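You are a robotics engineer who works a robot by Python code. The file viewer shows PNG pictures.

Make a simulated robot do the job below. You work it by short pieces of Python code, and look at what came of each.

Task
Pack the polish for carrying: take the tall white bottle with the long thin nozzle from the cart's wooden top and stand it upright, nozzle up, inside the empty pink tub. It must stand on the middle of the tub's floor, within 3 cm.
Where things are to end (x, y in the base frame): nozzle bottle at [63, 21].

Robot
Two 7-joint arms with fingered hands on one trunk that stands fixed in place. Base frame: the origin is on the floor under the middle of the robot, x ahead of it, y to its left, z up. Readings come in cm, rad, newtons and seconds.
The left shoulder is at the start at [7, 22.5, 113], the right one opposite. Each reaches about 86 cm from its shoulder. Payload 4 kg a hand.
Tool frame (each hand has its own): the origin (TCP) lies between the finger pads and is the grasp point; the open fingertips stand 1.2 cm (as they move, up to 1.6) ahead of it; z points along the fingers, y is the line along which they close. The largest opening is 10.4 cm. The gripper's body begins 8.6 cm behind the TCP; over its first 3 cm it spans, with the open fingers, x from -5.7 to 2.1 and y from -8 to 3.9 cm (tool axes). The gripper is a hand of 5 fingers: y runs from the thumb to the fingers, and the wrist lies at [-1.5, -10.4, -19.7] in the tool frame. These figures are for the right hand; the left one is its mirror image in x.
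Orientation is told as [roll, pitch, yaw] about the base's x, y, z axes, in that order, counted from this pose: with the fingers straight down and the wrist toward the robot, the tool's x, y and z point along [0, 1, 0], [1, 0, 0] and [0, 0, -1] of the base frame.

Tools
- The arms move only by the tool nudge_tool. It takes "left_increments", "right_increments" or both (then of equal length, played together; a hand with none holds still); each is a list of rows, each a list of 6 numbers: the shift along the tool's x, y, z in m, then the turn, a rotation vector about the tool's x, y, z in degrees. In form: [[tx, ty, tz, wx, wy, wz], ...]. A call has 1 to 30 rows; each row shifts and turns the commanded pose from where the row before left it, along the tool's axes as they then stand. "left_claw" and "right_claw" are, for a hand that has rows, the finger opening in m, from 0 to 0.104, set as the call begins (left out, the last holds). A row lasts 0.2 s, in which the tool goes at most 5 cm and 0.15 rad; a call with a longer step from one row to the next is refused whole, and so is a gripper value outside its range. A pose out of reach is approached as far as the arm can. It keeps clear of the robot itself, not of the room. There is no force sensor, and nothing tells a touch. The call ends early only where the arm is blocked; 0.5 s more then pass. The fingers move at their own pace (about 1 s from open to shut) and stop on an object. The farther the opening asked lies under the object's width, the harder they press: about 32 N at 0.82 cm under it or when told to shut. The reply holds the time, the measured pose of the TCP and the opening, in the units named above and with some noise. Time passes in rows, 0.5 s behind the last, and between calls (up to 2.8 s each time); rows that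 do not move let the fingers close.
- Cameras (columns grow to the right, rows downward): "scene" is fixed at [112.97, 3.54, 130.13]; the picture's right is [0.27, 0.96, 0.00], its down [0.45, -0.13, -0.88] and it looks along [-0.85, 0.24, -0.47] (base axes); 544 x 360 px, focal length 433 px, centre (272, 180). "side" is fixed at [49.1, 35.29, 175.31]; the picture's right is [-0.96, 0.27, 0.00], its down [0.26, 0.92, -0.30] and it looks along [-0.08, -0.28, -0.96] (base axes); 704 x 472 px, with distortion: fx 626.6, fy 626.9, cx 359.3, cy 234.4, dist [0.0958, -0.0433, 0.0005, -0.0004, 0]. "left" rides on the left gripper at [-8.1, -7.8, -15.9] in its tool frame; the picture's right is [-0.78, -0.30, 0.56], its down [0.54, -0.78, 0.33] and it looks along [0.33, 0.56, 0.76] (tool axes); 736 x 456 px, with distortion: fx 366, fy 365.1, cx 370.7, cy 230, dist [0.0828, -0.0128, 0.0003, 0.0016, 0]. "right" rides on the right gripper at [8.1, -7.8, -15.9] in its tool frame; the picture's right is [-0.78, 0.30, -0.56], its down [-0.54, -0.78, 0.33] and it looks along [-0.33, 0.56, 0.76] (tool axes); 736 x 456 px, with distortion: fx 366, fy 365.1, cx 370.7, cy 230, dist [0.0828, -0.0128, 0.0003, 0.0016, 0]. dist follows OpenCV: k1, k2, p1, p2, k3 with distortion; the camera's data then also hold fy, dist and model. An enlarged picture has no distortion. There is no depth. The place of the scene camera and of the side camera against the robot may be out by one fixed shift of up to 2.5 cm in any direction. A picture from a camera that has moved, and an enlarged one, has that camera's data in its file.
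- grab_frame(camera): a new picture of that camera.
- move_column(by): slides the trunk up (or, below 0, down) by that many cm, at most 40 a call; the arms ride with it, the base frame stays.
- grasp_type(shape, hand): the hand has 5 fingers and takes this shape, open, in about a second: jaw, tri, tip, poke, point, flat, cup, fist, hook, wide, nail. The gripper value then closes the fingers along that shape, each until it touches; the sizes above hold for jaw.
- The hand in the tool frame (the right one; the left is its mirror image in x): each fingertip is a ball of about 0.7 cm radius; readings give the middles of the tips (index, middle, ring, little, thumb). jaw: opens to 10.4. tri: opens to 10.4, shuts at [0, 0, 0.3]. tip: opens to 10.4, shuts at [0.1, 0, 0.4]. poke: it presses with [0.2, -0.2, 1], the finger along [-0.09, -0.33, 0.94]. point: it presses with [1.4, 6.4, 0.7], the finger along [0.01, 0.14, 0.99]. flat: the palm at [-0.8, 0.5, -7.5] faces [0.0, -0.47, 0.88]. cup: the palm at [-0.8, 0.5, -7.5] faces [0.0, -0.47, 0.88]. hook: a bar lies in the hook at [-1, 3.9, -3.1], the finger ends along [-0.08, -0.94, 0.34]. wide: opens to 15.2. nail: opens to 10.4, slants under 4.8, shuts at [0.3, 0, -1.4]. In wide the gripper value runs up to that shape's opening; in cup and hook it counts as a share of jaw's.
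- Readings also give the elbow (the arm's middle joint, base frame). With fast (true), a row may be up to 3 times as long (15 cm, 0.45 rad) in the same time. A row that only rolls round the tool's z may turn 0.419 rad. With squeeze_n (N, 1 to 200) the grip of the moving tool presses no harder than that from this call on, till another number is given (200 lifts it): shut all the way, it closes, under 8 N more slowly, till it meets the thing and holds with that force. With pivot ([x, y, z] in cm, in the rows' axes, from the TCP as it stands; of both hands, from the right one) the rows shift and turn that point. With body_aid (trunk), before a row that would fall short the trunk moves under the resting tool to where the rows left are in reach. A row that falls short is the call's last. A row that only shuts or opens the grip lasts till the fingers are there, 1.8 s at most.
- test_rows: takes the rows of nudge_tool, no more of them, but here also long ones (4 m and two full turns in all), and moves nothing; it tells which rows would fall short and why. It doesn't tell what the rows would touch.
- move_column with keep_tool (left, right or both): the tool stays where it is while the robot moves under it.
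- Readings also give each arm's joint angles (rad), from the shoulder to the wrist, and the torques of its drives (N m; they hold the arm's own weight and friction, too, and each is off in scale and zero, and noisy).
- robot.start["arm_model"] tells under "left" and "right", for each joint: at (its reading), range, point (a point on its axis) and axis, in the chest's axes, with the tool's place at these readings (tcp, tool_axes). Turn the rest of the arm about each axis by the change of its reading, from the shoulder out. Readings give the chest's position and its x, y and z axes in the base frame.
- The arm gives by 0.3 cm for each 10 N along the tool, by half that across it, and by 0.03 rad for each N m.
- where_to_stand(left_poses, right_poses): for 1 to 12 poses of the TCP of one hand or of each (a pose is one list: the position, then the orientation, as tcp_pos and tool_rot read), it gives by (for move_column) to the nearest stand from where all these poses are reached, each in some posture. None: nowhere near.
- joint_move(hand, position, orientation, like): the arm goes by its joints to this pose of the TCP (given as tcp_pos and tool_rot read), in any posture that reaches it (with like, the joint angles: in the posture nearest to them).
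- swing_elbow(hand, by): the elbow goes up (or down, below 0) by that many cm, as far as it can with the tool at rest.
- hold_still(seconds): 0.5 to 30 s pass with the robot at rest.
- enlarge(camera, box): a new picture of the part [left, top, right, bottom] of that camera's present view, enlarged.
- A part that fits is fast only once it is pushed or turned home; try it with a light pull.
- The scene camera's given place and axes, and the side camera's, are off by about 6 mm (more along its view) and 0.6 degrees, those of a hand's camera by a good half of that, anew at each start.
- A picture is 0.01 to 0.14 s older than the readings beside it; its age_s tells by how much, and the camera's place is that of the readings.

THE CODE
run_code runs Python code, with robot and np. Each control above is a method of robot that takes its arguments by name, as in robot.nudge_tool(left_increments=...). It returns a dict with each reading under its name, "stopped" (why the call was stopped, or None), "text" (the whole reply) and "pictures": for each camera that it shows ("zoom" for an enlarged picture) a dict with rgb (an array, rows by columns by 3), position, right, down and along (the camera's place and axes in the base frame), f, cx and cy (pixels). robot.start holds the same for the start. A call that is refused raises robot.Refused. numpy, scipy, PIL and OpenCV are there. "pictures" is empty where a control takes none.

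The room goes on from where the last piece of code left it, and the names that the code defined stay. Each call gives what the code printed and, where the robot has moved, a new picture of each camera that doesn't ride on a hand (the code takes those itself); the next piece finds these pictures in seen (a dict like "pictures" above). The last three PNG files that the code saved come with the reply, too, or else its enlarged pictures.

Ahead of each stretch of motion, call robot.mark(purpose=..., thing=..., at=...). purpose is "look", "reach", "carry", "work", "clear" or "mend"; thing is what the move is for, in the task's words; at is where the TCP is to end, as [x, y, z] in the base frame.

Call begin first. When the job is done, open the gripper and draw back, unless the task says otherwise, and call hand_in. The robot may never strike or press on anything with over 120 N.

Request:
begin()

```text
The code runs in /workdir/runs/start0.
clock: 0.0
left_tcp_pos: [41.16, 44.34, 112.05]
left_tool_rot: [0.0, 0.001, 0.001]
left_width: 10.39
left_shape: jaw
left_fingertips: [[-0.58, 5.75, 0.31], [1.07, 5.94, 0.41], [2.87, 6.0, -0.01], [4.26, 5.72, -1.87], [0.02, -5.92, 0.27]]
left_joint angles: [0.321, 1.475, 0.414, 1.99, 1.524, -1.686, 0.382]
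left_joint torques: [6.43, 13.75, 6.27, -1.47, -0.32, 0.8, -0.03]
left_elbow: [9.45, 55.52, 111.33]
right_tcp_pos: [60.9, -5.01, 110.03]
right_tool_rot: [0.0, -0.001, 0.0]
right_width: 10.36
right_shape: jaw
right_fingertips: [[0.56, 5.84, 0.33], [-1.1, 5.88, 0.47], [-2.8, 5.88, 0.01], [-4.24, 5.69, -1.84], [-0.05, -5.96, 0.2]]
right_joint angles: [1.461, 0.225, -0.859, 1.518, 0.757, -1.901, 0.873]
right_joint torques: [16.45, -0.21, 7.01, 1.08, -0.81, 0.38, 0.04]
right_elbow: [39.58, -28.52, 110.75]
trunk travel left (down, up): [-62.5, 31.5]
chest position: [0.03, -0.06, 112.96]
chest axes: [[1.0, -0.0002, -0.0002], [0.0002, 1.0, -0.0002], [0.0002, 0.0002, 1.0]]
at 0 s; pictures: scene, side
```

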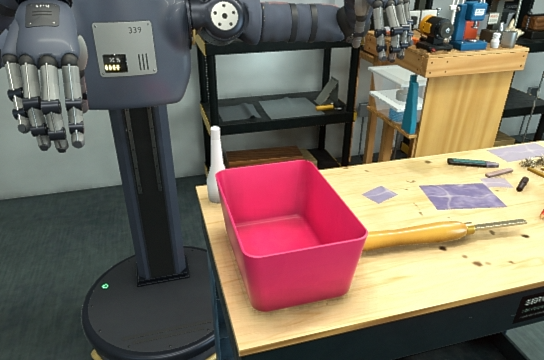

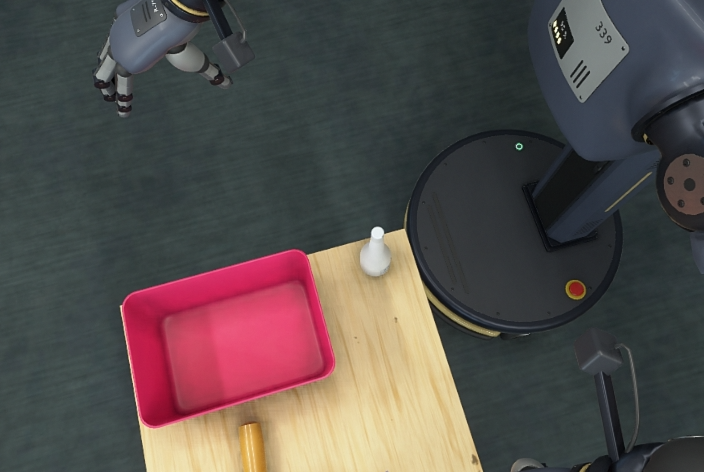

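```python
import numpy as np, cv2
from PIL import Image
print(robot.start.keys())
for k,v in robot.start['pictures'].items():
    print(k,{a:b for a,b in v.items() if a!='rgb'})
print(robot.start['arm_model'])
z1=robot.enlarge(camera='scene',box=[170,110,290,220])
z2=robot.enlarge(camera='side',box=[330,205,430,295])
z3=robot.enlarge(camera='side',box=[100,220,400,450])
for z in (z1,z2,z3):
    print({a:(b if a!='rgb' else b.shape) for a,b in z['pictures']['zoom'].items()})
```

```text
dict_keys(['stopped', 'text', 'clock', 'left_tcp_pos', 'left_tool_rot', 'left_width', 'left_shape', 'left_fingertips', 'left_joint angles', 'left_joint torques', 'left_elbow', 'right_tcp_pos', 'right_tool_rot', 'right_width', 'right_shape', 'right_fingertips', 'right_joint angles', 'right_joint torques', 'right_elbow', 'trunk travel left (down, up)', 'chest position', 'chest axes', 'pictures', 'arm_model'])
scene {'position': array([112.97,   3.54, 130.13]), 'right': array([0.269 , 0.9631, 0.    ]), 'down': array([ 0.4513, -0.126 , -0.8834]), 'along': array([-0.8509,  0.2376, -0.4685]), 'f': 433.1, 'cx': 272.0, 'cy': 180.0, 'age_s': 0.099}
right {'position': array([ 52.87,   3.1 , 125.88]), 'right': array([ 0.2952, -0.7761,  0.5571]), 'down': array([-0.7776, -0.534 , -0.3318]), 'along': array([ 0.5551, -0.3353, -0.7612]), 'f': 366.0, 'cx': 370.7, 'cy': 230.0, 'fy': 365.1, 'dist': array([ 0.0828, -0.0128,  0.0003,  0.0016,  0.    ]), 'model': 'radial', 'age_s': 0.088}
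left {'position': array([ 33.63,  36.19, 127.83]), 'right': array([-0.296 , -0.7757, -0.5574]), 'down': array([-0.776 ,  0.5355, -0.3331]), 'along': array([ 0.5568,  0.334 , -0.7605]), 'f': 366.0, 'cx': 370.7, 'cy': 230.0, 'fy': 365.1, 'dist': array([ 0.0828, -0.0128,  0.0003,  0.0016,  0.    ]), 'model': 'radial', 'age_s': 0.103}
side {'position': array([ 49.1 ,  35.29, 175.31]), 'right': array([-0.9637,  0.2671,  0.    ]), 'down': array([ 0.2551,  0.9206, -0.2956]), 'along': array([-0.079 , -0.2849, -0.9553]), 'f': 626.6, 'cx': 359.3, 'cy': 234.4, 'fy': 626.9, 'dist': array([ 0.0958, -0.0433,  0.0005, -0.0004,  0.    ]), 'model': 'radial', 'age_s': 0.097}
{'left': {'at': [0.32027, 1.47568, 0.41382, 1.98985, 1.5235, -1.68651, 0.3817], 'range': [[-1.15192, 2.96706], [-0.40143, 2.56563], [-2.56563, 2.56563], [0.03491, 2.51327], [-2.86234, 2.86234], [-2.00713, 2.00713], [-3.00197, 3.00197]], 'point': [[6.98, 15.48, 0.01], [6.98, 22.48, 0.01], [7.28, 32.33, -0.88], [9.45, 55.41, -1.62], [16.72, 53.58, 5.18], [30.77, 45.78, 18.82], [34.08, 45.78, 14.43]], 'axis': [[0.0, -1.0, -0.0002], [0.9491, -0.0001, 0.3151], [-0.0299, -0.9955, 0.09], [0.6689, -0.0869, -0.7383], [-0.6663, 0.3703, -0.6472], [-0.2976, -0.9279, -0.2245], [-0.6022, 0.0, 0.7984]], 'slides': [False, False, False, False, False, False, False], 'tcp': [41.22, 44.28, -0.9], 'tool_axes': [[0.0002, 1.0, 0.0002], [1.0, -0.0002, 0.0005], [0.0005, 0.0002, -1.0]]}, 'right': {'at': [1.45997, 0.2248, -0.85853, 1.51774, 0.75835, -1.89997, 0.87266], 'range': [[-1.15192, 2.96706], [-0.40143, 2.56563], [-2.56563, 2.56563], [0.03491, 2.51327], [-2.86234, 2.86234], [-2.00713, 2.00713], [-3.00197, 3.00197]], 'point': [[6.98, -15.52, 0.0], [6.98, -22.52, 0.0], [16.57, -24.73, -1.06], [39.43, -28.4, -2.29], [44.23, -21.73, 3.62], [50.36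, -6.45, 16.79], [53.67, -6.45, 12.39]], 'axis': [[0.0, -1.0, -0.0002], [-0.1104, 0.0002, -0.9939], [0.9689, -0.2229, -0.1077], [-0.0612, -0.6372, 0.7683], [0.291, 0.7249, 0.6244], [0.6121, -0.6426, 0.4608], [0.6017, 0.0005, -0.7987]], 'slides': [False, False, False, False, False, False, False], 'tcp': [60.8, -4.94, -2.94], 'tool_axes': [[-0.0005, 1.0, 0.0002], [1.0, 0.0005, -0.0001], [-0.0001, 0.0002, -1.0]]}}
{'position': array([112.97,   3.54, 130.13]), 'right': array([0.269 , 0.9631, 0.    ]), 'down': array([ 0.4513, -0.126 , -0.8834]), 'along': array([-0.8509,  0.2376, -0.4685]), 'f': 1417.3, 'cx': 409.5, 'cy': 229.1, 'age_s': 0.099, 'rgb': (360, 544, 3)}
{'position': array([ 49.1 ,  35.29, 175.31]), 'right': array([-0.9637,  0.2671,  0.    ]), 'down': array([ 0.2551,  0.9206, -0.2956]), 'along': array([-0.079 , -0.2849, -0.9553]), 'f': 3300.7, 'cx': 243.2, 'cy': 154.8, 'age_s': 0.097, 'rgb': (474, 704, 3)}
{'position': array([ 49.1 ,  35.29, 175.31]), 'right': array([-0.9637,  0.2671,  0.    ]), 'down': array([ 0.2551,  0.9206, -0.2956]), 'along': array([-0.079 , -0.2849, -0.9553]), 'f': 1304.5, 'cx': 575.4, 'cy': 29.9, 'age_s': 0.097, 'rgb': (474, 704, 3)}
at 0 s; pictures: 002_zoom.png, 003_zoom.png, 004_zoom.png
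```

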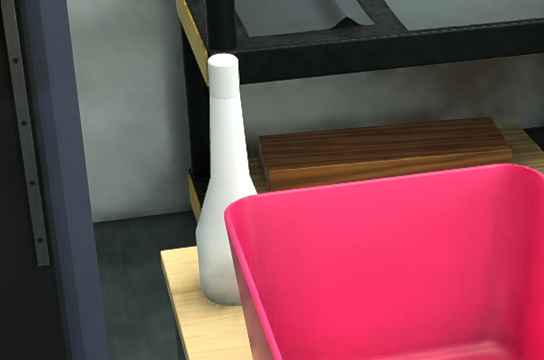

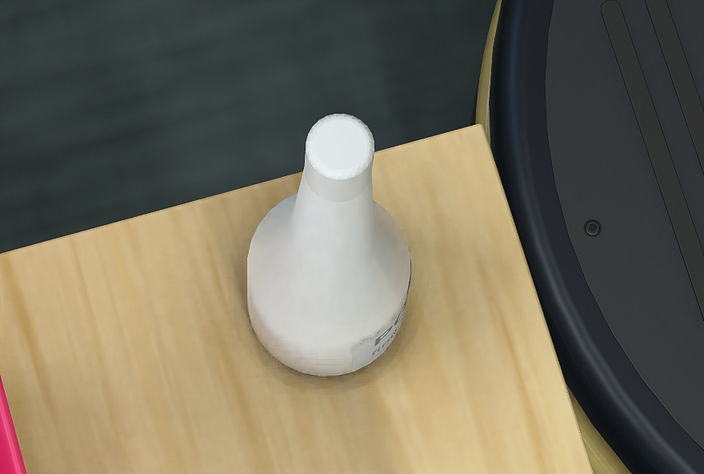

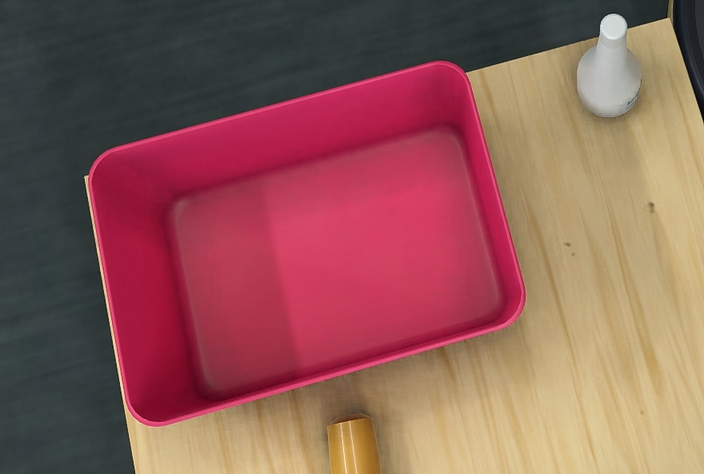

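```python
Z1,Z2,Z3=[z['pictures']['zoom'] for z in (z1,z2,z3)]
S0=robot.start['pictures']
def ray(c,u,v):
    if 'dist' in c and c.get('dist') is not None:
        K=np.array([[c['f'],0,c['cx']],[0,c.get('fy',c['f']),c['cy']],[0,0,1]])
        x,y=cv2.undistortPoints(np.array([[[u,v]]],float),K,np.array(c['dist']))[0,0]
    else:
        x=(u-c['cx'])/c['f'];y=(v-c['cy'])/c['f']
    d=np.array(c['along'])+x*np.array(c['right'])+y*np.array(c['down'])
    return np.array(c['position']),d/np.linalg.norm(d)
def tri(*obs):
    A=np.zeros((3,3));b=np.zeros(3);rs=[ray(*o) for o in obs]
    for p,d in rs:
        M=np.eye(3)-np.outer(d,d);A+=M;b+=M@p
    X=np.linalg.solve(A,b)
    return X.round(2),[round(float(np.linalg.norm(np.cross(X-p,d))),2) for p,d in rs]
def onz(c,u,v,z):
    p,d=ray(c,u,v);return (p+d*(z-p[2])/d[2]).round(2)
def proj(c,X):
    q=np.array(X,float)-c['position']
    q=np.array([q@c['right'],q@c['down'],q@c['along']])
    if 'dist' in c:
        K=np.array([[c['f'],0,c['cx']],[0,c.get('fy',c['f']),c['cy']],[0,0,1]])
        return cv2.projectPoints(q[None],np.zeros(3),np.zeros(3),K,np.array(c['dist']))[0][0,0]
    return np.array([c['cx']+c['f']*q[0]/q[2],c['cy']+c['f']*q[1]/q[2]])
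print('cap',tri((Z1,223,60),(Z2,339.5,146)))
print('corner',tri((Z1,160.5,251),(Z2,480,125)))
print('corner2',tri((S0['scene'],239,355),(Z3,85,177)))
for n in('left','right'):
    p=robot.grab_frame(camera=n)['pictures'][n]
    Image.fromarray(p['rgb']).save(n+'.png')
z4=robot.enlarge(camera='scene',box=[190,145,410,365-5]);Z4=z4['pictures']['zoom']
Image.fromarray(Z4['rgb']).save('z4.png')
```

```text
cap (array([ 40.74,  13.52, 102.11]), [0.32, 0.32])
corner (array([35.18,  9.72, 87.87]), [0.41, 0.41])
corner2 (array([76.95,  9.78, 86.79]), [0.32, 0.32])
at 0 s; pictures: left.png, right.png, z4.png
```

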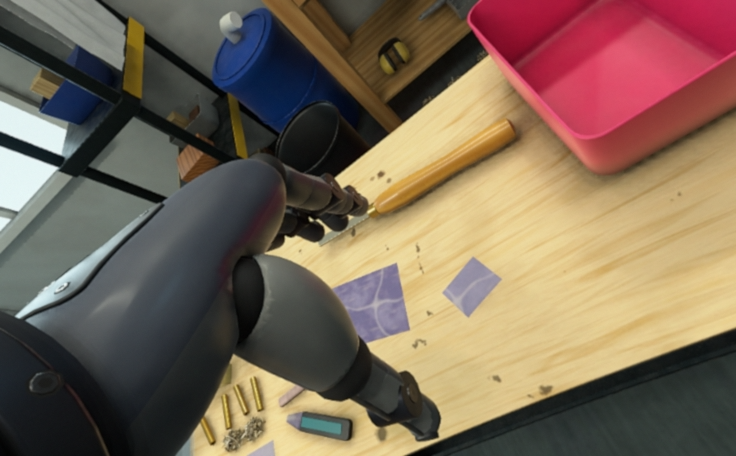

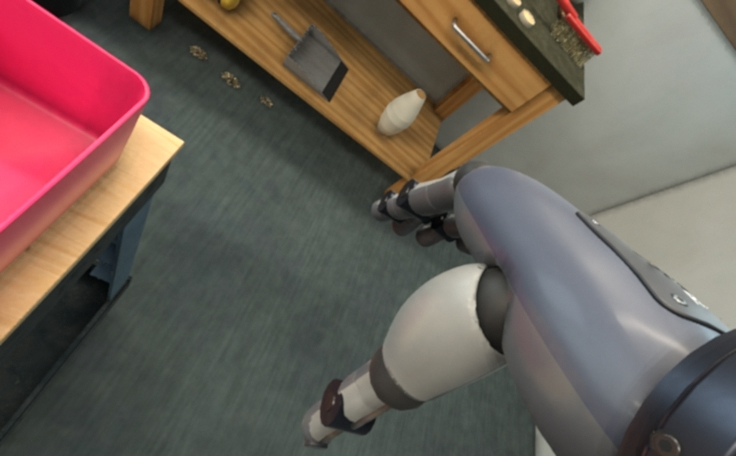

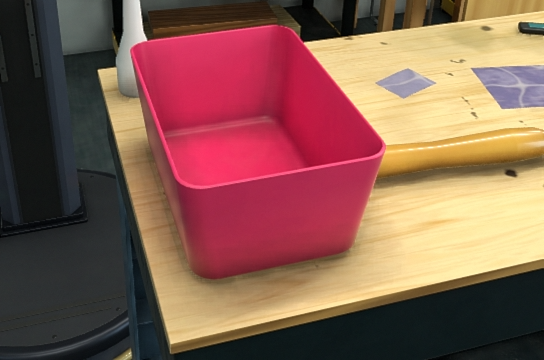

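```python
L0=robot.grab_frame(camera='left')['pictures']['left'];R0=robot.grab_frame(camera='right')['pictures']['right']
ZL=robot.enlarge(camera='left',box=[320,100,620,350])['pictures']['zoom']
ZR=robot.enlarge(camera='right',box=[0,20,260,200])['pictures']['zoom']
ZS=robot.enlarge(camera='scene',box=[350,150,544,270])['pictures']['zoom']
```

```text
at 0 s; pictures: 010_zoom.png, 011_zoom.png, 012_zoom.png
```

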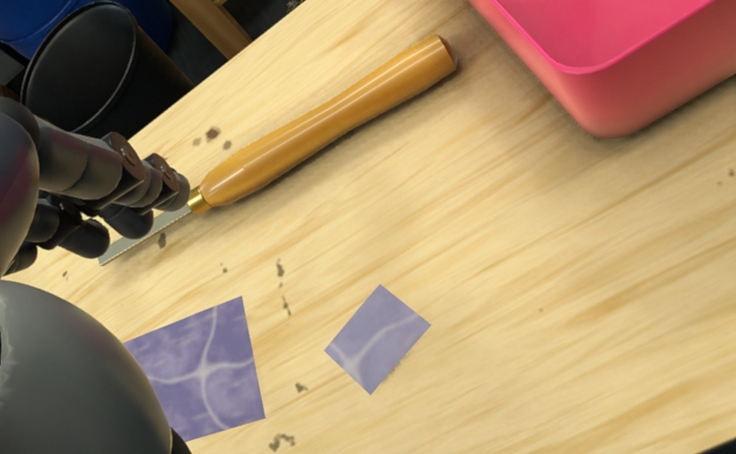

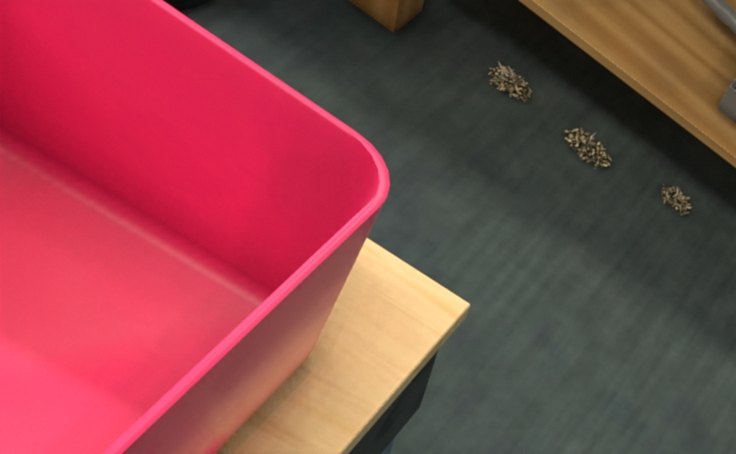

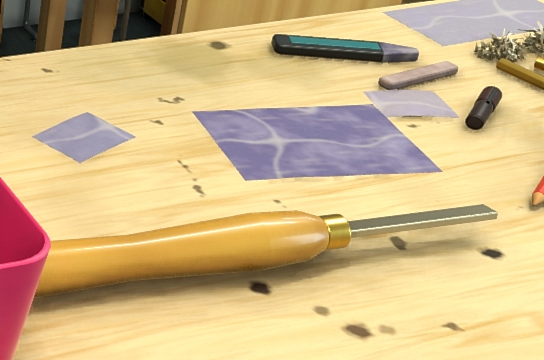

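```python
from scipy.spatial.transform import Rotation as Rot
R_0=np.array([[0,1,0],[1,0,0],[0,0,-1]],float).T
def Rtool(rpy): return Rot.from_euler('xyz',rpy).as_matrix()@R_0
ZH=robot.enlarge(camera='side',box=[80,20,260,140])['pictures']['zoom']
ZG=robot.enlarge(camera='scene',box=[0,80,120,160])['pictures']['zoom']
st=robot.start
tips=np.array(st['right_tcp_pos'])+np.array(st['right_fingertips'])@Rtool(st['right_tool_rot']).T
print(tips)
for Z,n in((ZH,'a'),(ZG,'b')):
    im=Z['rgb'].copy()
    for t in tips:
        u,v=proj(Z,t);print(n,u.round(1),v.round(1));cv2.circle(im,(int(u),int(v)),3,(255,0,0),-1)
    Image.fromarray(im).save(n+'.png')
```

```text
[[ 66.74032708  -4.45       109.70584016]
 [ 66.78046706  -6.11       109.56588023]
 [ 66.78000706  -7.81       110.02588   ]
 [ 66.58815716  -9.25       111.87568908]
 [ 54.94020298  -5.06       109.8240401 ]]
a 144.2 406.5
a 135.6 359.8
a 120.7 302.2
a 95.7 225.6
a 536.5 290.3
b 389.4 374.8
b 316.6 388.9
b 235.0 379.9
b 149.7 311.6
b 404.9 204.3
at 0 s; pictures: a.png, b.png
```

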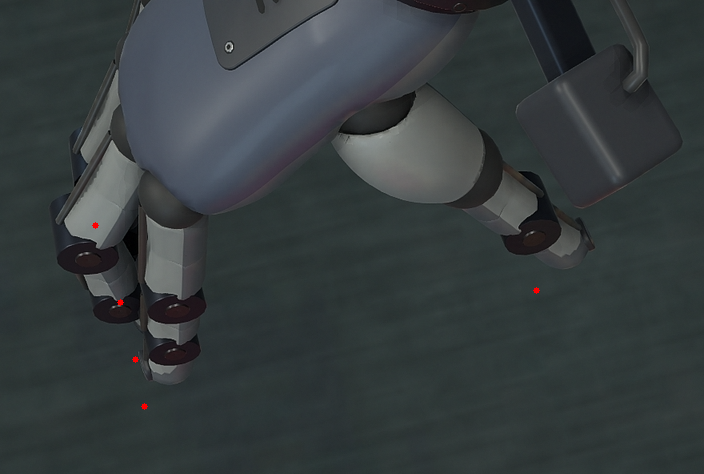

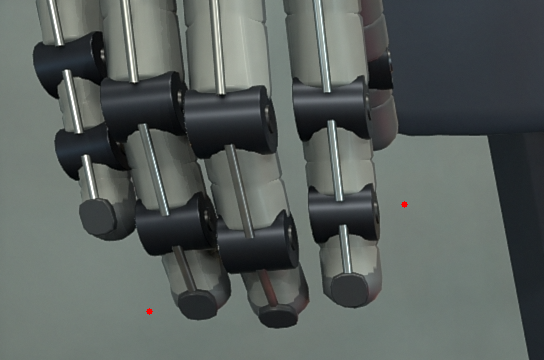

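```python
from scipy.optimize import least_squares
cams={'scene':0,'side':1,'L':2,'R':3}
def adj(c,name,p):
    i=cams[name];d=dict(c)
    dp=p[3+6*i:6+6*i]+(p[:3] if i<2 else 0)
    Rr=Rot.from_rotvec(np.radians(p[6+6*i:9+6*i])).as_matrix()
    d['position']=np.array(c['position'])+dp
    for k in('right','down','along'): d[k]=Rr@np.array(c[k])
    return d
known=[(tips[0],ZG,'scene',352,278),(tips[1],ZG,'scene',279,297),(tips[2],ZG,'scene',198,290),(tips[3],ZG,'scene',105,210),
 (tips[0],ZH,'side',168,365),(tips[4],ZH,'side',564,247)]
# table points (z = table)
tp=[[(ZL,'L',380,284),(ZS,'scene',81,162)],[(ZL,'L',431,325),(ZS,'scene',33,137)],[(ZL,'L',371,395),(ZS,'scene',87,112)],[(ZL,'L',324,349),(ZS,'scene',135,137)],
 [(ZL,'L',242,296),(ZS,'scene',246,180)],[(ZL,'L',266,418),(ZS,'scene',192,112)],
 [(ZR,'R',470,304),(Z4,'scene',170,347),(Z3,'side',85,177)],
 [(Z1,'scene',160.5,251),(Z2,'side',480,125)],
 [(Z3,'side',651,207),(L0,'L',680,177)],[(Z3,'side',567,244),(L0,'L',672,197)]]
fp=[[(Z1,'scene',223,60),(Z2,'side',339.5,146)]]
tp=tp[:8]
def res(x):
    p=x[:27];zt=x[27];r=[p[:3]/1.5]
    for i in range(4):
        s=1 if i<2 else .55
        r+= [p[3+6*i:6+6*i]/(0.45*s),p[6+6*i:9+6*i]/(0.4*s)]
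    def e(X,c,n,u,v,sig):
        cc=adj(c,n,p);dist=np.linalg.norm(X-cc['position'])
        return (proj(cc,X)-[u,v])/cc['f']*dist/sig
    for X,c,n,u,v in known: r.append(e(X,c,n,u,v,0.2))
    k=28
    for o in tp:
        X=np.array([x[k],x[k+1],zt]);k+=2
        for c,n,u,v in o:r.append(e(X,c,n,u,v,0.1))
    for o in fp:
        X=x[k:k+3];k+=3
        for c,n,u,v in o:r.append(e(X,c,n,u,v,0.1))
    return np.concatenate(r)
x0=np.r_[np.zeros(27),87,np.concatenate([onz(o[0][0],o[0][2],o[0][3],87)[:2] for o in tp]),40.7,13.5,102]
sol=least_squares(res,x0);x=sol.x;P=x[:27]
np.set_printoptions(precision=2,suppress=True)
print('shift',P[:3]);print(P[3:].reshape(4,6));print('zt',x[27]);print(x[28:44].reshape(-1,2));print('cap',x[44:]);print(sol.cost,sol.fun[27:])
cov=np.linalg.inv(sol.jac.T@sol.jac);print(np.sqrt(np.diag(cov))[[27,44,45,46]])
```

```text
shift [ 1.23  0.53 -1.16]
[[ 0.1  -0.02 -0.14  0.09 -0.7  -0.21]
 [ 0.01  0.07  0.03 -0.08 -0.08 -0.24]
 [-0.25 -0.14 -0.12 -0.09  0.17  0.03]
 [ 0.27 -0.22  0.13 -0.11 -0.2  -0.1 ]]
zt 85.34393565723566
[[52.12 43.09]
 [48.03 41.52]
 [45.88 46.95]
 [50.07 48.47]
 [57.01 52.64]
 [47.86 54.38]
 [78.44 10.32]
 [36.31 10.27]]
cap [41.97 14.09 99.88]
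8.429192262386676 [-0.49  0.48 -0.47 -0.29 -0.58 -0.7   0.36  0.65  0.07  0.21  0.03  0.11
 -0.04  0.29 -0.12  0.55 -0.09 -0.18 -0.05 -0.37  0.33  0.05  0.32  0.09
  0.59  0.2   0.5   0.31 -0.35 -0.02 -0.28  0.08 -0.06 -0.08 -0.04 -0.15
  0.46 -0.2   0.44 -0.83 -0.23 -0.26  0.07  0.42  0.2  -0.08 -0.2  -0.06
  0.    0.22]
[0.29 0.21 0.16 0.22]
at 0 s; pictures: none, as the robot has not moved
```

```python
A=lambda c,n:adj(c,n,P)
Z1a,Z2a,Z3a,Z4a,ZLa,ZRa,L0a,R0a=A(Z1,'scene'),A(Z2,'side'),A(Z3,'side'),A(Z4,'scene'),A(ZL,'L'),A(ZR,'R'),A(L0,'L'),A(R0,'R')
zt=x[27];cap=x[44:47]
# rim corners (outer, mid of the arc)
print(tri((Z3a,97,158),(Z4a,184,187),(ZRa,386,168)))
print(tri((Z3a,461,67),(Z4a,133,45)))
print(tri((Z3a,521,314),(Z4a,287,27),(ZLa,572,73)))
print(tri((Z3a,138,420),(Z4a,384,150)))
def pink_edge(c):
    hsv=cv2.cvtColor(c['rgb'],cv2.COLOR_RGB2HSV)
    m=(((hsv[...,0]>160)|(hsv[...,0]<4))&(hsv[...,1]>110)).astype(np.uint8)
    cs,_=cv2.findContours(m,cv2.RETR_EXTERNAL,cv2.CHAIN_APPROX_NONE)
    return max(cs,key=len)[:,0]
e=pink_edge(Z3)
for z in (95,96,97,98):
    pts=np.array([onz(Z3a,u,v,z)[:2] for u,v in e[::3]],np.float32)
    print(z,cv2.minAreaRect(pts))
# bottle profile from the scene camera: left edge
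def prof(u,v):
    p,d=ray(Z1a,u,v)
    n=np.cross(d,[0,0,1]);n/=np.linalg.norm(n)
    t=((cap-p)[:2]@d[:2])/(d[:2]@d[:2]);X=p+t*d
    return round(X[2],2),round((X-cap)@n,2)
for u,v in [(208,62),(239,62),(209,95),(240,95),(211,140),(246,140),(210,175),(250,175),(204,205),(197,230),(197,260),(200,285)]:
    print(u,v,prof(u,v))
im=Z2['rgb'].copy();im1=Z1['rgb'].copy()
for z,r in((zt,2.4),(zt+3.5,2.45),(cap[2],0.8)):
    for a in np.linspace(0,6.28,40):
        X=[cap[0]+r*np.cos(a),cap[1]+r*np.sin(a),z]
        u,v=proj(Z2a,X);cv2.circle(im,(int(u),int(v)),1,(255,0,0),-1)
        u,v=proj(Z1a,X);cv2.circle(im1,(int(u),int(v)),1,(0,0,255),-1)
Image.fromarray(im).save('a.png');Image.fromarray(im1).save('b.png')
```

```text
(array([74.16, 12.62, 96.25]), [0.13, 0.14, 0.21])
(array([51.36, 12.78, 95.99]), [0.1, 0.1])
(array([51.69, 28.53, 96.09]), [0.07, 0.02, 0.06])
(array([74.26, 28.21, 96.39]), [0.09, 0.09])
95 ((63.18578338623047, 20.284576416015625), (24.20133399963379, 17.249372482299805), 0.07189091295003891)
96 ((63.02000045776367, 20.485000610351562), (23.900001525878906, 17.029998779296875), -0.0)
97 ((62.86079025268555, 20.67626953125), (23.591337203979492, 16.812782287597656), 0.07382935285568237)
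98 ((62.69499969482422, 20.875), (23.289997100830078, 16.59000015258789), -0.0)
208 62 (np.float64(99.81), np.float64(-0.8))
239 62 (np.float64(99.73), np.float64(0.88))
209 95 (np.float64(97.87), np.float64(-0.87))
240 95 (np.float64(97.78), np.float64(0.83))
211 140 (np.float64(95.14), np.float64(-0.93))
246 140 (np.float64(95.02), np.float64(1.02))
210 175 (np.float64(92.96), np.float64(-1.12))
250 175 (np.float64(92.82), np.float64(1.14))
204 205 (np.float64(91.08), np.float64(-1.58))
197 230 (np.float64(89.5), np.float64(-2.08))
197 260 (np.float64(87.51), np.float64(-2.21))
200 285 (np.float64(85.8), np.float64(-2.15))
at 0 s; pictures: a.png, b.png
```

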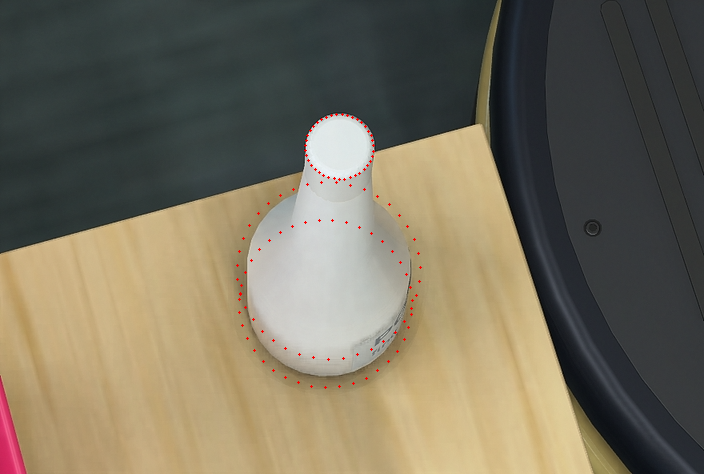

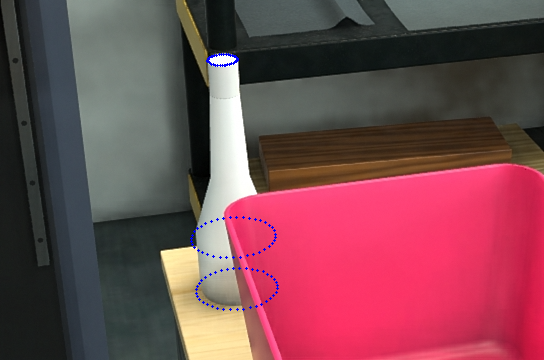

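```python
from scipy.spatial.transform import Slerp
def rows_from(p0,R0,poses):
    rows=[];p=np.array(p0,float);R=R0
    for q,Q in poses:
        rows.append([*map(float,R.T@(np.array(q)-p)/100),*map(float,np.degrees(Rot.from_matrix(R.T@Q).as_rotvec()))]);p=np.array(q,float);R=Q
    return rows
def ease(n):
    t=np.linspace(0,1,n+1)[1:];return t*t*(3-2*t)
def line(p0,R0,p1,R1,n):
    s=Slerp([0,1],Rot.from_matrix([R0,R1]))
    return [(np.array(p0)+(np.array(p1)-np.array(p0))*t,s(t).as_matrix()) for t in ease(n)]
p0=np.array(st['left_tcp_pos']);Rs=Rtool(st['left_tool_rot'])
for yaw in (0,-20,-35,-50):
    Q=Rtool([0,0,np.radians(yaw)])
    way=[([42,14.1,105],Q),([42,14.1,96.8],Q),([42,14.1,110.5],Q),([63,20.7,110.5],Q),([63,20.7,97.2],Q),([63,20.7,110],Q)]
    r=robot.test_rows(left_increments=rows_from(p0,Rs,way))
    print(yaw,r['text'])
    print(robot.where_to_stand(left_poses=[[*w[0],0,0,float(np.radians(yaw))] for w in way])['text'])
```

```text
0 every row is in reach
left fingertips at the last pose, as now bent (base frame): [[68.9, 20.0, 109.8], [69.0, 21.7, 109.7], [69.1, 23.4, 110.1], [68.8, 24.9, 112.0], [57.2, 20.6, 109.9]]
by: 0.0
-20 every row is in reach
left fingertips at the last pose, as now bent (base frame): [[68.3, 18.1, 109.8], [69.0, 19.6, 109.7], [69.7, 21.2, 110.1], [69.9, 22.7, 112.0], [57.5, 22.7, 109.9]]
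by: 0.0
-35 every row is in reach
left fingertips at the last pose, as now bent (base frame): [[67.5, 16.8, 109.8], [68.5, 18.1, 109.7], [69.6, 19.5, 110.1], [70.2, 20.9, 112.0], [58.2, 24.0, 109.9]]
by: 0.0
-50 every row is in reach
left fingertips at the last pose, as now bent (base frame): [[66.3, 15.8, 109.8], [67.7, 16.8, 109.7], [69.1, 17.8, 110.1], [70.0, 19.0, 112.0], [59.3, 25.2, 109.9]]
by: 10.0
at 0 s; pictures: scene, side
```

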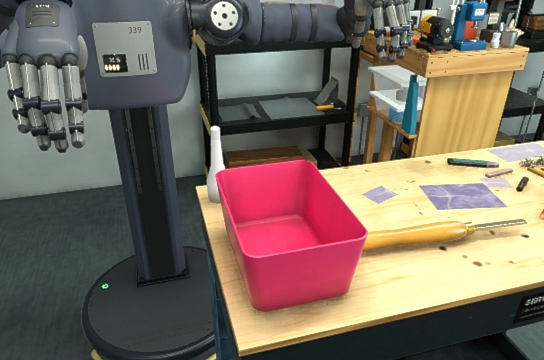

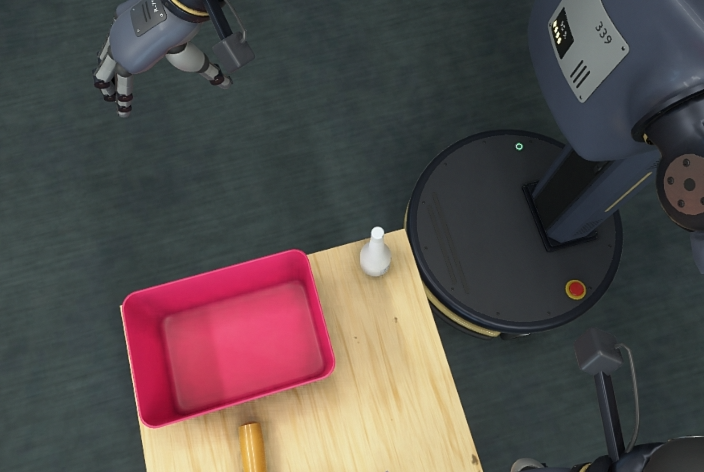

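```python
def bez(ctrl,R0,R1,n):
    ctrl=np.array(ctrl,float)
    def B(t):
        c=ctrl.copy()
        while len(c)>1:c=c[:-1]*(1-t)+c[1:]*t
        return c[0]
    T=np.linspace(0,1,400);pts=np.array([B(t) for t in T]);s=np.r_[0,np.cumsum(np.linalg.norm(np.diff(pts,axis=0),axis=1))];s/=s[-1]
    sl=Slerp([0,1],Rot.from_matrix([R0,R1]))
    return [(B(np.interp(e,s,T)),sl(e).as_matrix()) for e in ease(n)]
Q=Rtool([0,0,np.radians(-20)])
pre=np.array([41.97,14.09,103.5])+Q@np.array([-0.15,0,0])
p0=np.array([41.2,44.3,112.05]);Rs=Rtool([0,0,0])
rows=rows_from(p0,Rs,bez([p0,[pre[0],pre[1],111],pre],Rs,Q,13))
print(np.linalg.norm(np.array(rows)[:,:3],axis=1)*100)
robot.mark(purpose='reach',thing='tall white bottle with the long thin nozzle',at=[float(pre[0]),float(pre[1]),96.8])
r=robot.nudge_tool(left_increments=rows,left_claw=0.055)
print(r['text'])
L1=robot.grab_frame(camera='left')['pictures']['left']
im=L1['rgb'].copy()
for X in (cap,[cap[0],cap[1],96.8],[cap[0],cap[1],zt]):
    u,v=proj(L1,X);print(u,v);cv2.circle(im,(int(u),int(v)),2,(255,0,0),-1)
Image.fromarray(im).save('a.png')
```

```text
[0.56 1.56 2.37 3.01 3.46 3.74 3.83 3.74 3.46 3.   2.36 1.55 0.56]
clock: 3.0
left_tcp_pos: [42.01, 13.86, 103.5]
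left_tool_rot: [0.0, -0.004, -0.348]
left_width: 5.43
left_shape: jaw
left_fingertips: [[-0.53, 3.37, 0.35], [1.13, 3.49, 0.37], [2.64, 3.56, 0.04], [4.34, 3.7, -1.19], [0.08, -3.51, 0.27]]
left_joint angles: [-0.466, 2.367, 0.747, 2.372, 1.508, -0.798, 1.18]
left_joint torques: [9.39, 5.41, 5.32, -4.62, -0.59, 0.43, 0.01]
left_elbow: [19.42, 44.62, 134.49]
right_tcp_pos: [60.89, -4.99, 110.03]
right_tool_rot: [0.0, -0.001, 0.0]
right_width: 10.36
right_shape: jaw
right_fingertips: [[0.56, 5.84, 0.33], [-1.1, 5.88, 0.47], [-2.8, 5.88, 0.01], [-4.24, 5.69, -1.84], [-0.05, -5.96, 0.2]]
right_joint angles: [1.459, 0.225, -0.859, 1.518, 0.757, -1.899, 0.873]
right_joint torques: [16.3, 0.47, 6.92, 1.32, -0.86, 0.39, 0.08]
right_elbow: [39.58, -28.52, 110.75]
left joints allow a turn about the tool's z of: [2.618, -1.047]
trunk travel left (down, up): [-62.5, 31.5]
chest position: [-0.0, 0.0, 113.06]
chest axes: [[1.0, 0.0, 0.0001], [0.0, 1.0, -0.0001], [-0.0001, 0.0001, 1.0]]
407.59717145012416 316.56601279472596
430.5047512279015 324.15230107537866
487.750765044639 343.3058546575142
at 3 s; pictures: scene, side, a.png
```

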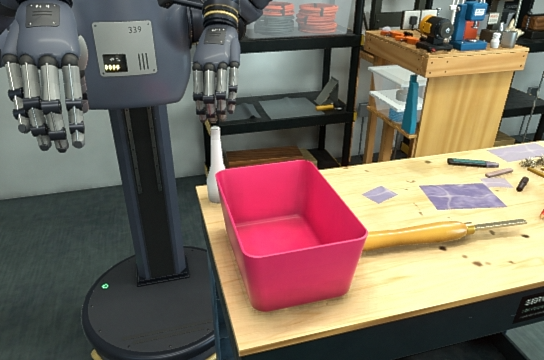

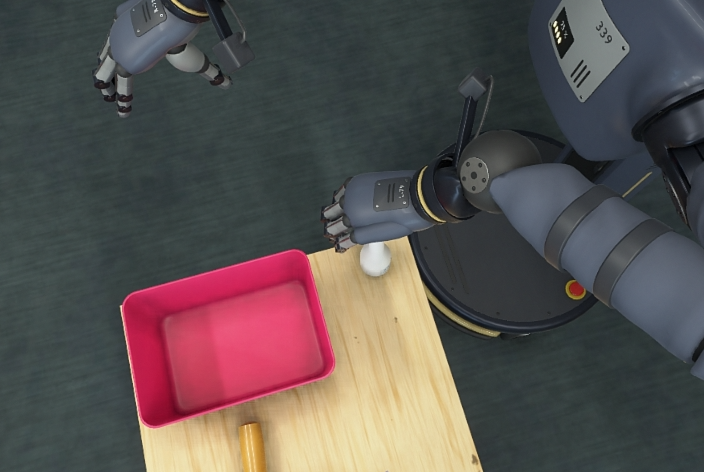

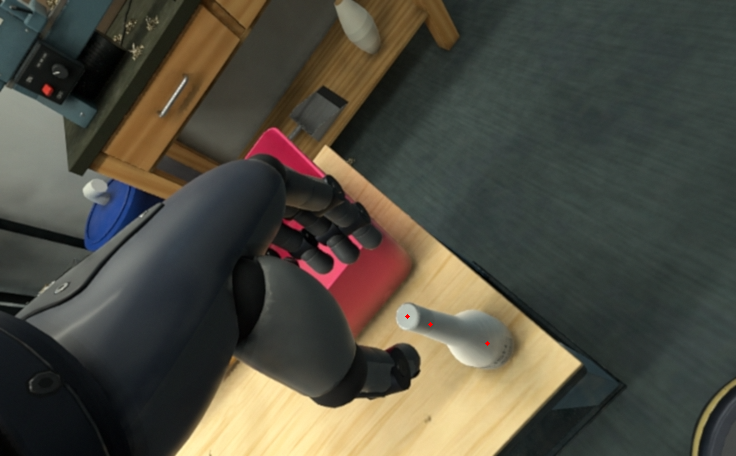

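```python
ZA=robot.enlarge(camera='scene',box=[170,85,265,165])['pictures']['zoom']
ZB=robot.enlarge(camera='left',box=[290,210,530,390])['pictures']['zoom']
tipsL=np.array(r['left_tcp_pos'])+np.array(r['left_fingertips'])@Rtool(r['left_tool_rot']).T
for Z,c,n in((ZA,A(ZA,'scene'),'a'),(ZB,ZB,'b')):
    im=Z['rgb'].copy()
    for t in list(tipsL)+[cap]:
        u,v=proj(c,t);cv2.circle(im,(int(u),int(v)),3,(255,0,0),-1)
    Image.fromarray(im).save(n+'.png')
```

```text
at 3 s; pictures: a.png, b.png
```

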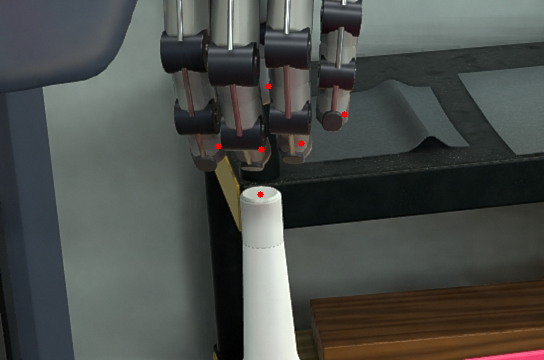

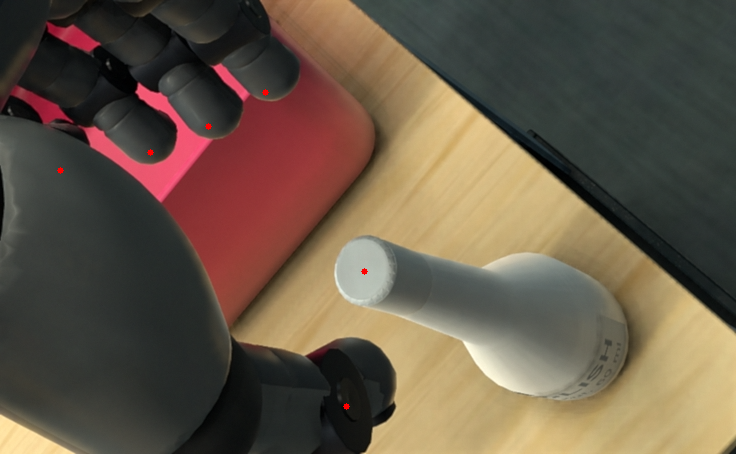

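```python
ZAa=A(ZA,'scene')
obsA=[(207,151),(251,152),(294,146),(334,115)]
obsB={0:(268,69),1:(209,107),2:(144,132),4:(362,372)}
def shifted(c,pts,uv):
    def f(d):
        cc=dict(c);cc['position']=np.array(c['position'])+d
        return np.r_[np.concatenate([(proj(cc,X)-u)/c['f']*np.linalg.norm(X-c['position'])/0.08 for X,u in zip(pts,uv)]),d/0.5]
    s=least_squares(f,np.zeros(3));cc=dict(c);cc['position']=np.array(c['position'])+s.x;print(s.x,s.fun);return cc
cA=shifted(ZAa,tipsL[:4],np.array(obsA))
cB=shifted(ZB,tipsL[list(obsB)],np.array(list(obsB.values())))
capn,e=tri((cA,260.5,194.5),(cB,363,271));print(capn,e)
print('cap in tool',(capn-np.array(r['left_tcp_pos']))@Rtool(r['left_tool_rot']))
```

```text
[-0.07  0.39  0.03] [ 0.62 -0.79  0.37  0.15 -1.3  -0.12  0.42  0.73 -0.15  0.78  0.07]
[-0.2   0.46 -0.23] [-0.01 -0.09  0.57 -1.16  2.59 -0.62 -2.98  1.92 -0.39  0.93 -0.46]
[41.7  14.51 99.86] [0.0, 0.0]
cap in tool [ 0.51 -0.53  3.64]
at 3 s; pictures: none, as the robot has not moved
```

```python
g=pre+Q@np.array([0.3,-0.5,6.7])
rows=rows_from(pre,Q,bez([pre,[g[0],g[1],101.5],g],Q,Q,6))
robot.mark(purpose='reach',thing='tall white bottle with the long thin nozzle',at=[float(v) for v in g])
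r=robot.nudge_tool(left_increments=rows)
print(r['left_tcp_pos'],r['stopped'])
if r['stopped'] is None:
    r=robot.nudge_tool(left_increments=[[0,0,0,0,0,0]],left_claw=0.0,squeeze_n=15)
print(r['text'])
ZA2=robot.enlarge(camera='scene',box=[160,100,280,210])['pictures']['zoom']
ZB2=robot.enlarge(camera='left',box=[290,210,530,390])['pictures']['zoom']
```

```text
[41.69, 14.27, 96.66] None
clock: 6.7
left_tcp_pos: [41.71, 14.37, 96.86]
left_tool_rot: [-0.001, -0.004, -0.348]
left_width: 0.72
left_shape: jaw
left_fingertips: [[-0.56, 0.81, 0.52], [1.07, 0.99, 0.39], [2.71, 0.26, 0.11], [4.3, 0.46, -1.2], [-0.02, -1.63, 0.34]]
left_joint angles: [-0.634, 2.37, 0.672, 2.443, 1.138, -0.768, 1.431]
left_joint torques: [10.54, 4.5, 5.31, -3.22, -0.48, 0.1, -0.07]
left_elbow: [22.62, 44.63, 131.89]
right_tcp_pos: [60.91, -5.0, 110.02]
right_tool_rot: [0.0, -0.001, 0.0]
right_width: 10.36
right_shape: jaw
right_fingertips: [[0.56, 5.84, 0.33], [-1.1, 5.88, 0.47], [-2.8, 5.88, 0.01], [-4.24, 5.69, -1.84], [-0.05, -5.96, 0.2]]
right_joint angles: [1.459, 0.225, -0.859, 1.518, 0.757, -1.899, 0.873]
right_joint torques: [16.36, 0.17, 7.01, 1.29, -0.86, 0.37, 0.06]
right_elbow: [39.58, -28.52, 110.75]
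left joints allow a turn about the tool's z of: [0.349, -1.047]
trunk travel left (down, up): [-62.5, 31.5]
chest position: [0.02, 0.0, 113.06]
chest axes: [[1.0, 0.0, -0.0001], [0.0, 1.0, -0.0001], [0.0001, 0.0001, 1.0]]
at 7 s; pictures: scene, side, 031_zoom.png, 032_zoom.png
```

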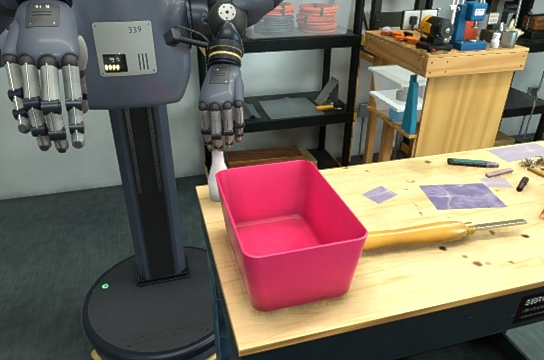

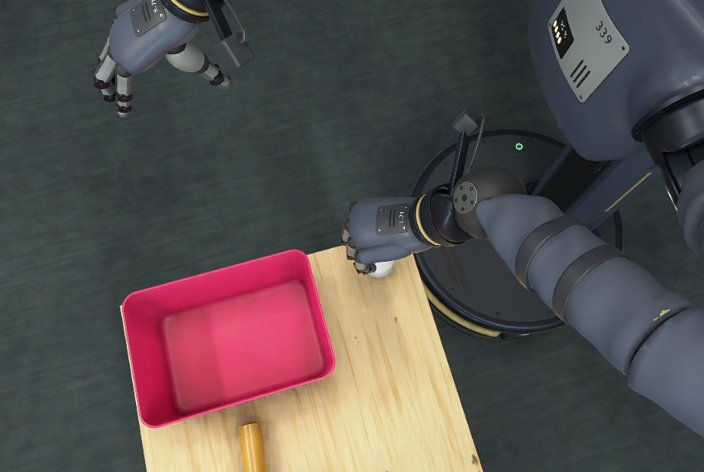

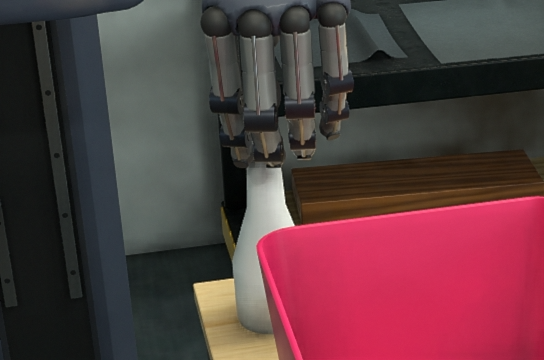

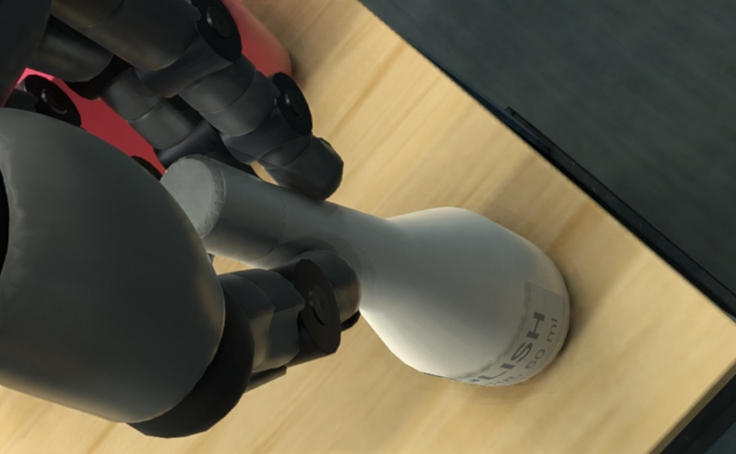

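```python
L2=robot.grab_frame(camera='left')['pictures']['left']
up=np.array([43.2,14.8,110.3])
robot.mark(purpose='carry',thing='tall white bottle with the long thin nozzle',at=[63.0,20.8,97.2])
rows=rows_from(g,Q,bez([g,[g[0],g[1],107],up],Q,Q,8))
r=robot.nudge_tool(left_increments=rows)
print(r['text'])
ZA3=robot.enlarge(camera='scene',box=[160,55,280,175])['pictures']['zoom']
ZB3=robot.enlarge(camera='left',box=[290,210,530,390])['pictures']['zoom']
```

```text
clock: 8.7
left_tcp_pos: [43.27, 14.61, 110.29]
left_tool_rot: [0.001, -0.003, -0.349]
left_width: 0.43
left_shape: jaw
left_fingertips: [[-0.49, 0.63, 0.49], [1.07, 0.99, 0.39], [2.7, 0.22, 0.08], [4.3, 0.46, -1.2], [0.1, -1.42, 0.27]]
left_joint angles: [-0.356, 2.349, 0.805, 2.222, 1.817, -0.892, 0.901]
left_joint torques: [9.42, 6.17, 5.91, -5.7, -0.56, 0.54, -0.01]
left_elbow: [16.62, 45.09, 135.09]
right_tcp_pos: [60.93, -5.0, 110.01]
right_tool_rot: [0.0, -0.001, 0.0]
right_width: 10.36
right_shape: jaw
right_fingertips: [[0.56, 5.84, 0.33], [-1.1, 5.88, 0.47], [-2.8, 5.88, 0.01], [-4.24, 5.69, -1.84], [-0.05, -5.96, 0.2]]
right_joint angles: [1.461, 0.223, -0.859, 1.517, 0.757, -1.901, 0.873]
right_joint torques: [16.42, 0.16, 7.05, 1.16, -0.83, 0.4, 0.06]
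right_elbow: [39.51, -28.47, 110.58]
left joints allow a turn about the tool's z of: [2.443, -1.047]
trunk travel left (down, up): [-62.5, 31.5]
chest position: [0.11, -0.01, 112.97]
chest axes: [[1.0, 0.0, -0.0003], [0.0, 1.0, 0.0], [0.0003, 0.0, 1.0]]
at 9 s; pictures: scene, side, 036_zoom.png, 037_zoom.png
```

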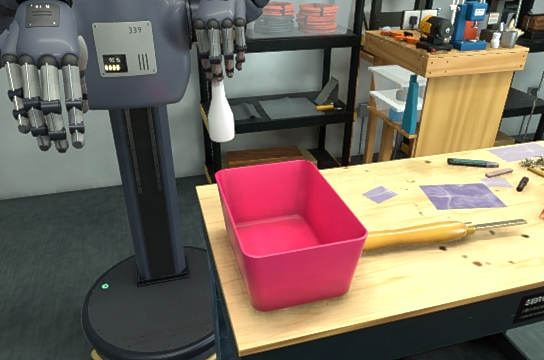

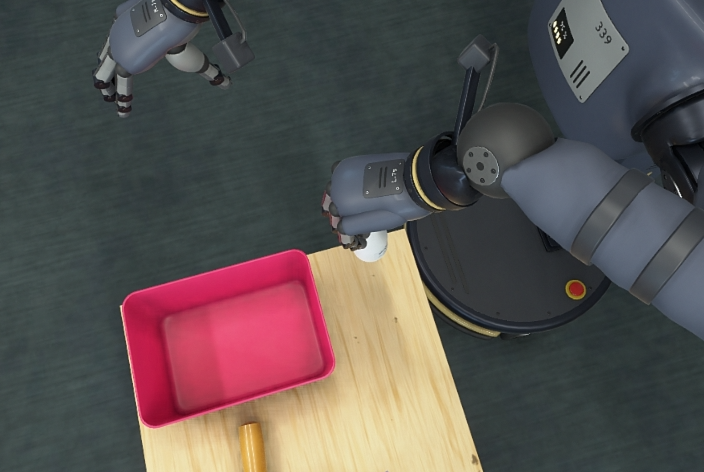

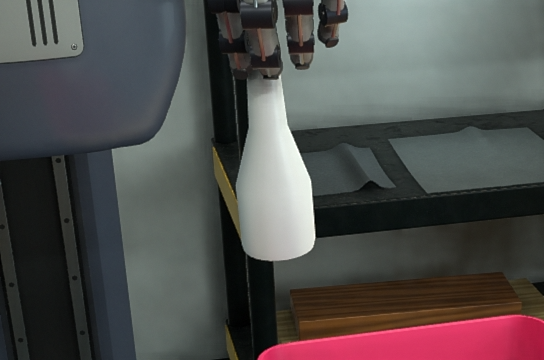

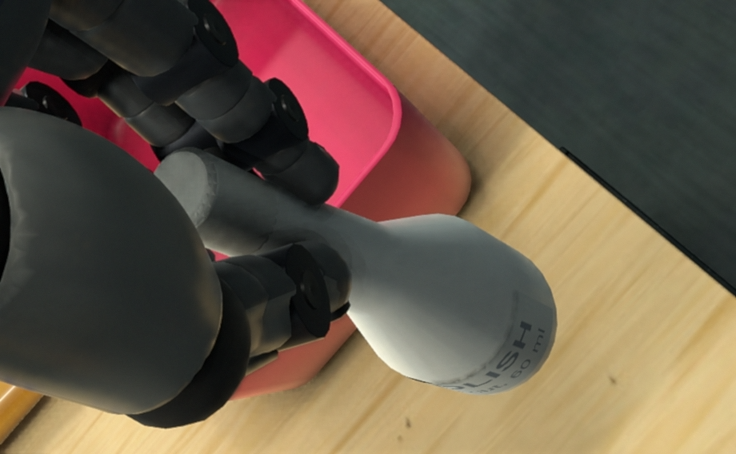

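```python
hs=np.array([0,0.3,0.8,2.2,3.6,4.2,5.8,7.0,7.6,9.8,12.5,14.3,14.55]);rs_=np.array([1.9,2.1,2.17,2.21,2.2,2.08,1.58,1.22,1.13,0.98,0.86,0.85,0.75])
def sil(c,base,ax):
    ax=ax/np.linalg.norm(ax);e1=np.cross(ax,[1,0,0]);e1/=np.linalg.norm(e1);e2=np.cross(ax,e1)
    a=np.linspace(0,2*np.pi,48,endpoint=False);rings=[]
    for h,rr in zip(hs,rs_):
        X=base+h*ax+rr*(np.outer(np.cos(a),e1)+np.outer(np.sin(a),e2))
        q=X-c['position'];zc=q@c['along']
        rings.append(np.c_[c['cx']+c['f']*(q@c['right'])/zc,c['cy']+c['f']*(q@c['down'])/zc].astype(np.float32))
    return [cv2.convexHull(np.vstack(rings[i:i+2])) for i in range(len(rings)-1)]
def sd(h,pts): return np.array([max(cv2.pointPolygonTest(k,(float(u),float(v)),True) for k in h) for u,v in pts])
def draw(c,h,name):
    m=np.zeros(c['rgb'].shape[:2],np.uint8)
    for k in h:cv2.fillConvexPoly(m,np.round(k).astype(np.int32),255)
    im=c['rgb'].copy();cv2.drawContours(im,cv2.findContours(m,cv2.RETR_EXTERNAL,cv2.CHAIN_APPROX_NONE)[0],-1,(0,255,0),1);Image.fromarray(im).save(name)
def offs(c,d):
    cc=dict(c);cc['position']=np.array(c['position'])+d;return cc
dA=cA['position']-ZAa['position'];dB=cB['position']-ZB['position']
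c3A=offs(A(ZA3,'scene'),dA);c3B=offs(ZB3,dB)
ZC3=robot.enlarge(camera='side',box=[330,215,410,275])['pictures']['zoom']
pA=[(247,85),(283,85),(246,120),(288,120),(240,160),(303,160),(236,190),(312,185),(240,230),(315,230),(279,261),(255,257),(303,255)]
pB=[(154,172),(185,149),(250,176),(340,209),(400,217),(440,214),(490,233),(535,265),(556,315),(545,360),(520,383),(470,392),(420,380),(380,356),(352,318),(212,248)]
def f(v):
    ax=np.array([v[3],v[4],1])
    return np.r_[sd(sil(c3A,v[:3],ax),pA)/c3A['f']*73,sd(sil(c3B,v[:3],ax),pB)/c3B['f']*24]
s=least_squares(f,[43.2,15,98.8,0,0],diff_step=None,x_scale=[1,1,1,.1,.1],jac=lambda v:np.array([(f(v+d)-f(v-d))/(2*np.linalg.norm(d)) for d in np.diag([.02,.02,.02,.002,.002])]).T)
v=s.x;print(v,np.degrees(v[3:]),s.fun)
draw(c3A,sil(c3A,v[:3],np.array([v[3],v[4],1])),'a.png');draw(c3B,sil(c3B,v[:3],np.array([v[3],v[4],1])),'b.png')
cc=offs(A(ZC3,'side'),dA);draw(cc,sil(cc,v[:3],np.array([v[3],v[4],1])),'c.png')
# the same fit before the lift
c2A=offs(A(ZA2,'scene'),dA);c2B=offs(ZB2,dB)
qA=[(247,175),(281,175),(246,200),(287,200),(236,240),(233,265),(235,300),(240,324),(260,333)]
qB=[(161,180),(190,155),(255,180),(340,205),(400,215),(450,207),(505,225),(548,257),(569,305),(558,352),(530,376),(490,385),(430,374),(390,350),(363,315),(212,253)]
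def f2(v):
    ax=np.array([v[3],v[4],1])
    return np.r_[sd(sil(c2A,v[:3],ax),qA)/c2A['f']*78,sd(sil(c2B,v[:3],ax),qB)/c2B['f']*24]
s2=least_squares(f2,[41.7,14.5,85.3,0,0],x_scale=[1,1,1,.1,.1],jac=lambda v:np.array([(f2(v+d)-f2(v-d))/(2*np.linalg.norm(d)) for d in np.diag([.02,.02,.02,.002,.002])]).T)
print(s2.x,np.degrees(s2.x[3:]),s2.fun)
```

```text
[42.83 15.6  98.56  0.03 -0.03] [ 1.56 -1.46] [-0.13  0.1  -0.22  0.1  -0.17  0.03 -0.06  0.03 -0.06  0.   -0.14 -0.1
 -0.1  -0.14 -0.02  0.21  0.13 -0.02  0.03  0.11  0.09  0.08  0.03  0.
 -0.06 -0.05 -0.12 -0.09  0.04]
[41.08 14.78 85.2   0.02  0.01] [0.93 0.29] [-0.01  0.11 -0.05 -0.05 -0.11  0.05  0.02 -0.11 -0.03 -0.   -0.04  0.16
  0.05 -0.01 -0.01  0.01  0.03  0.02 -0.01  0.01 -0.02 -0.   -0.06 -0.01
  0.08]
at 9 s; pictures: a.png, b.png, c.png
```

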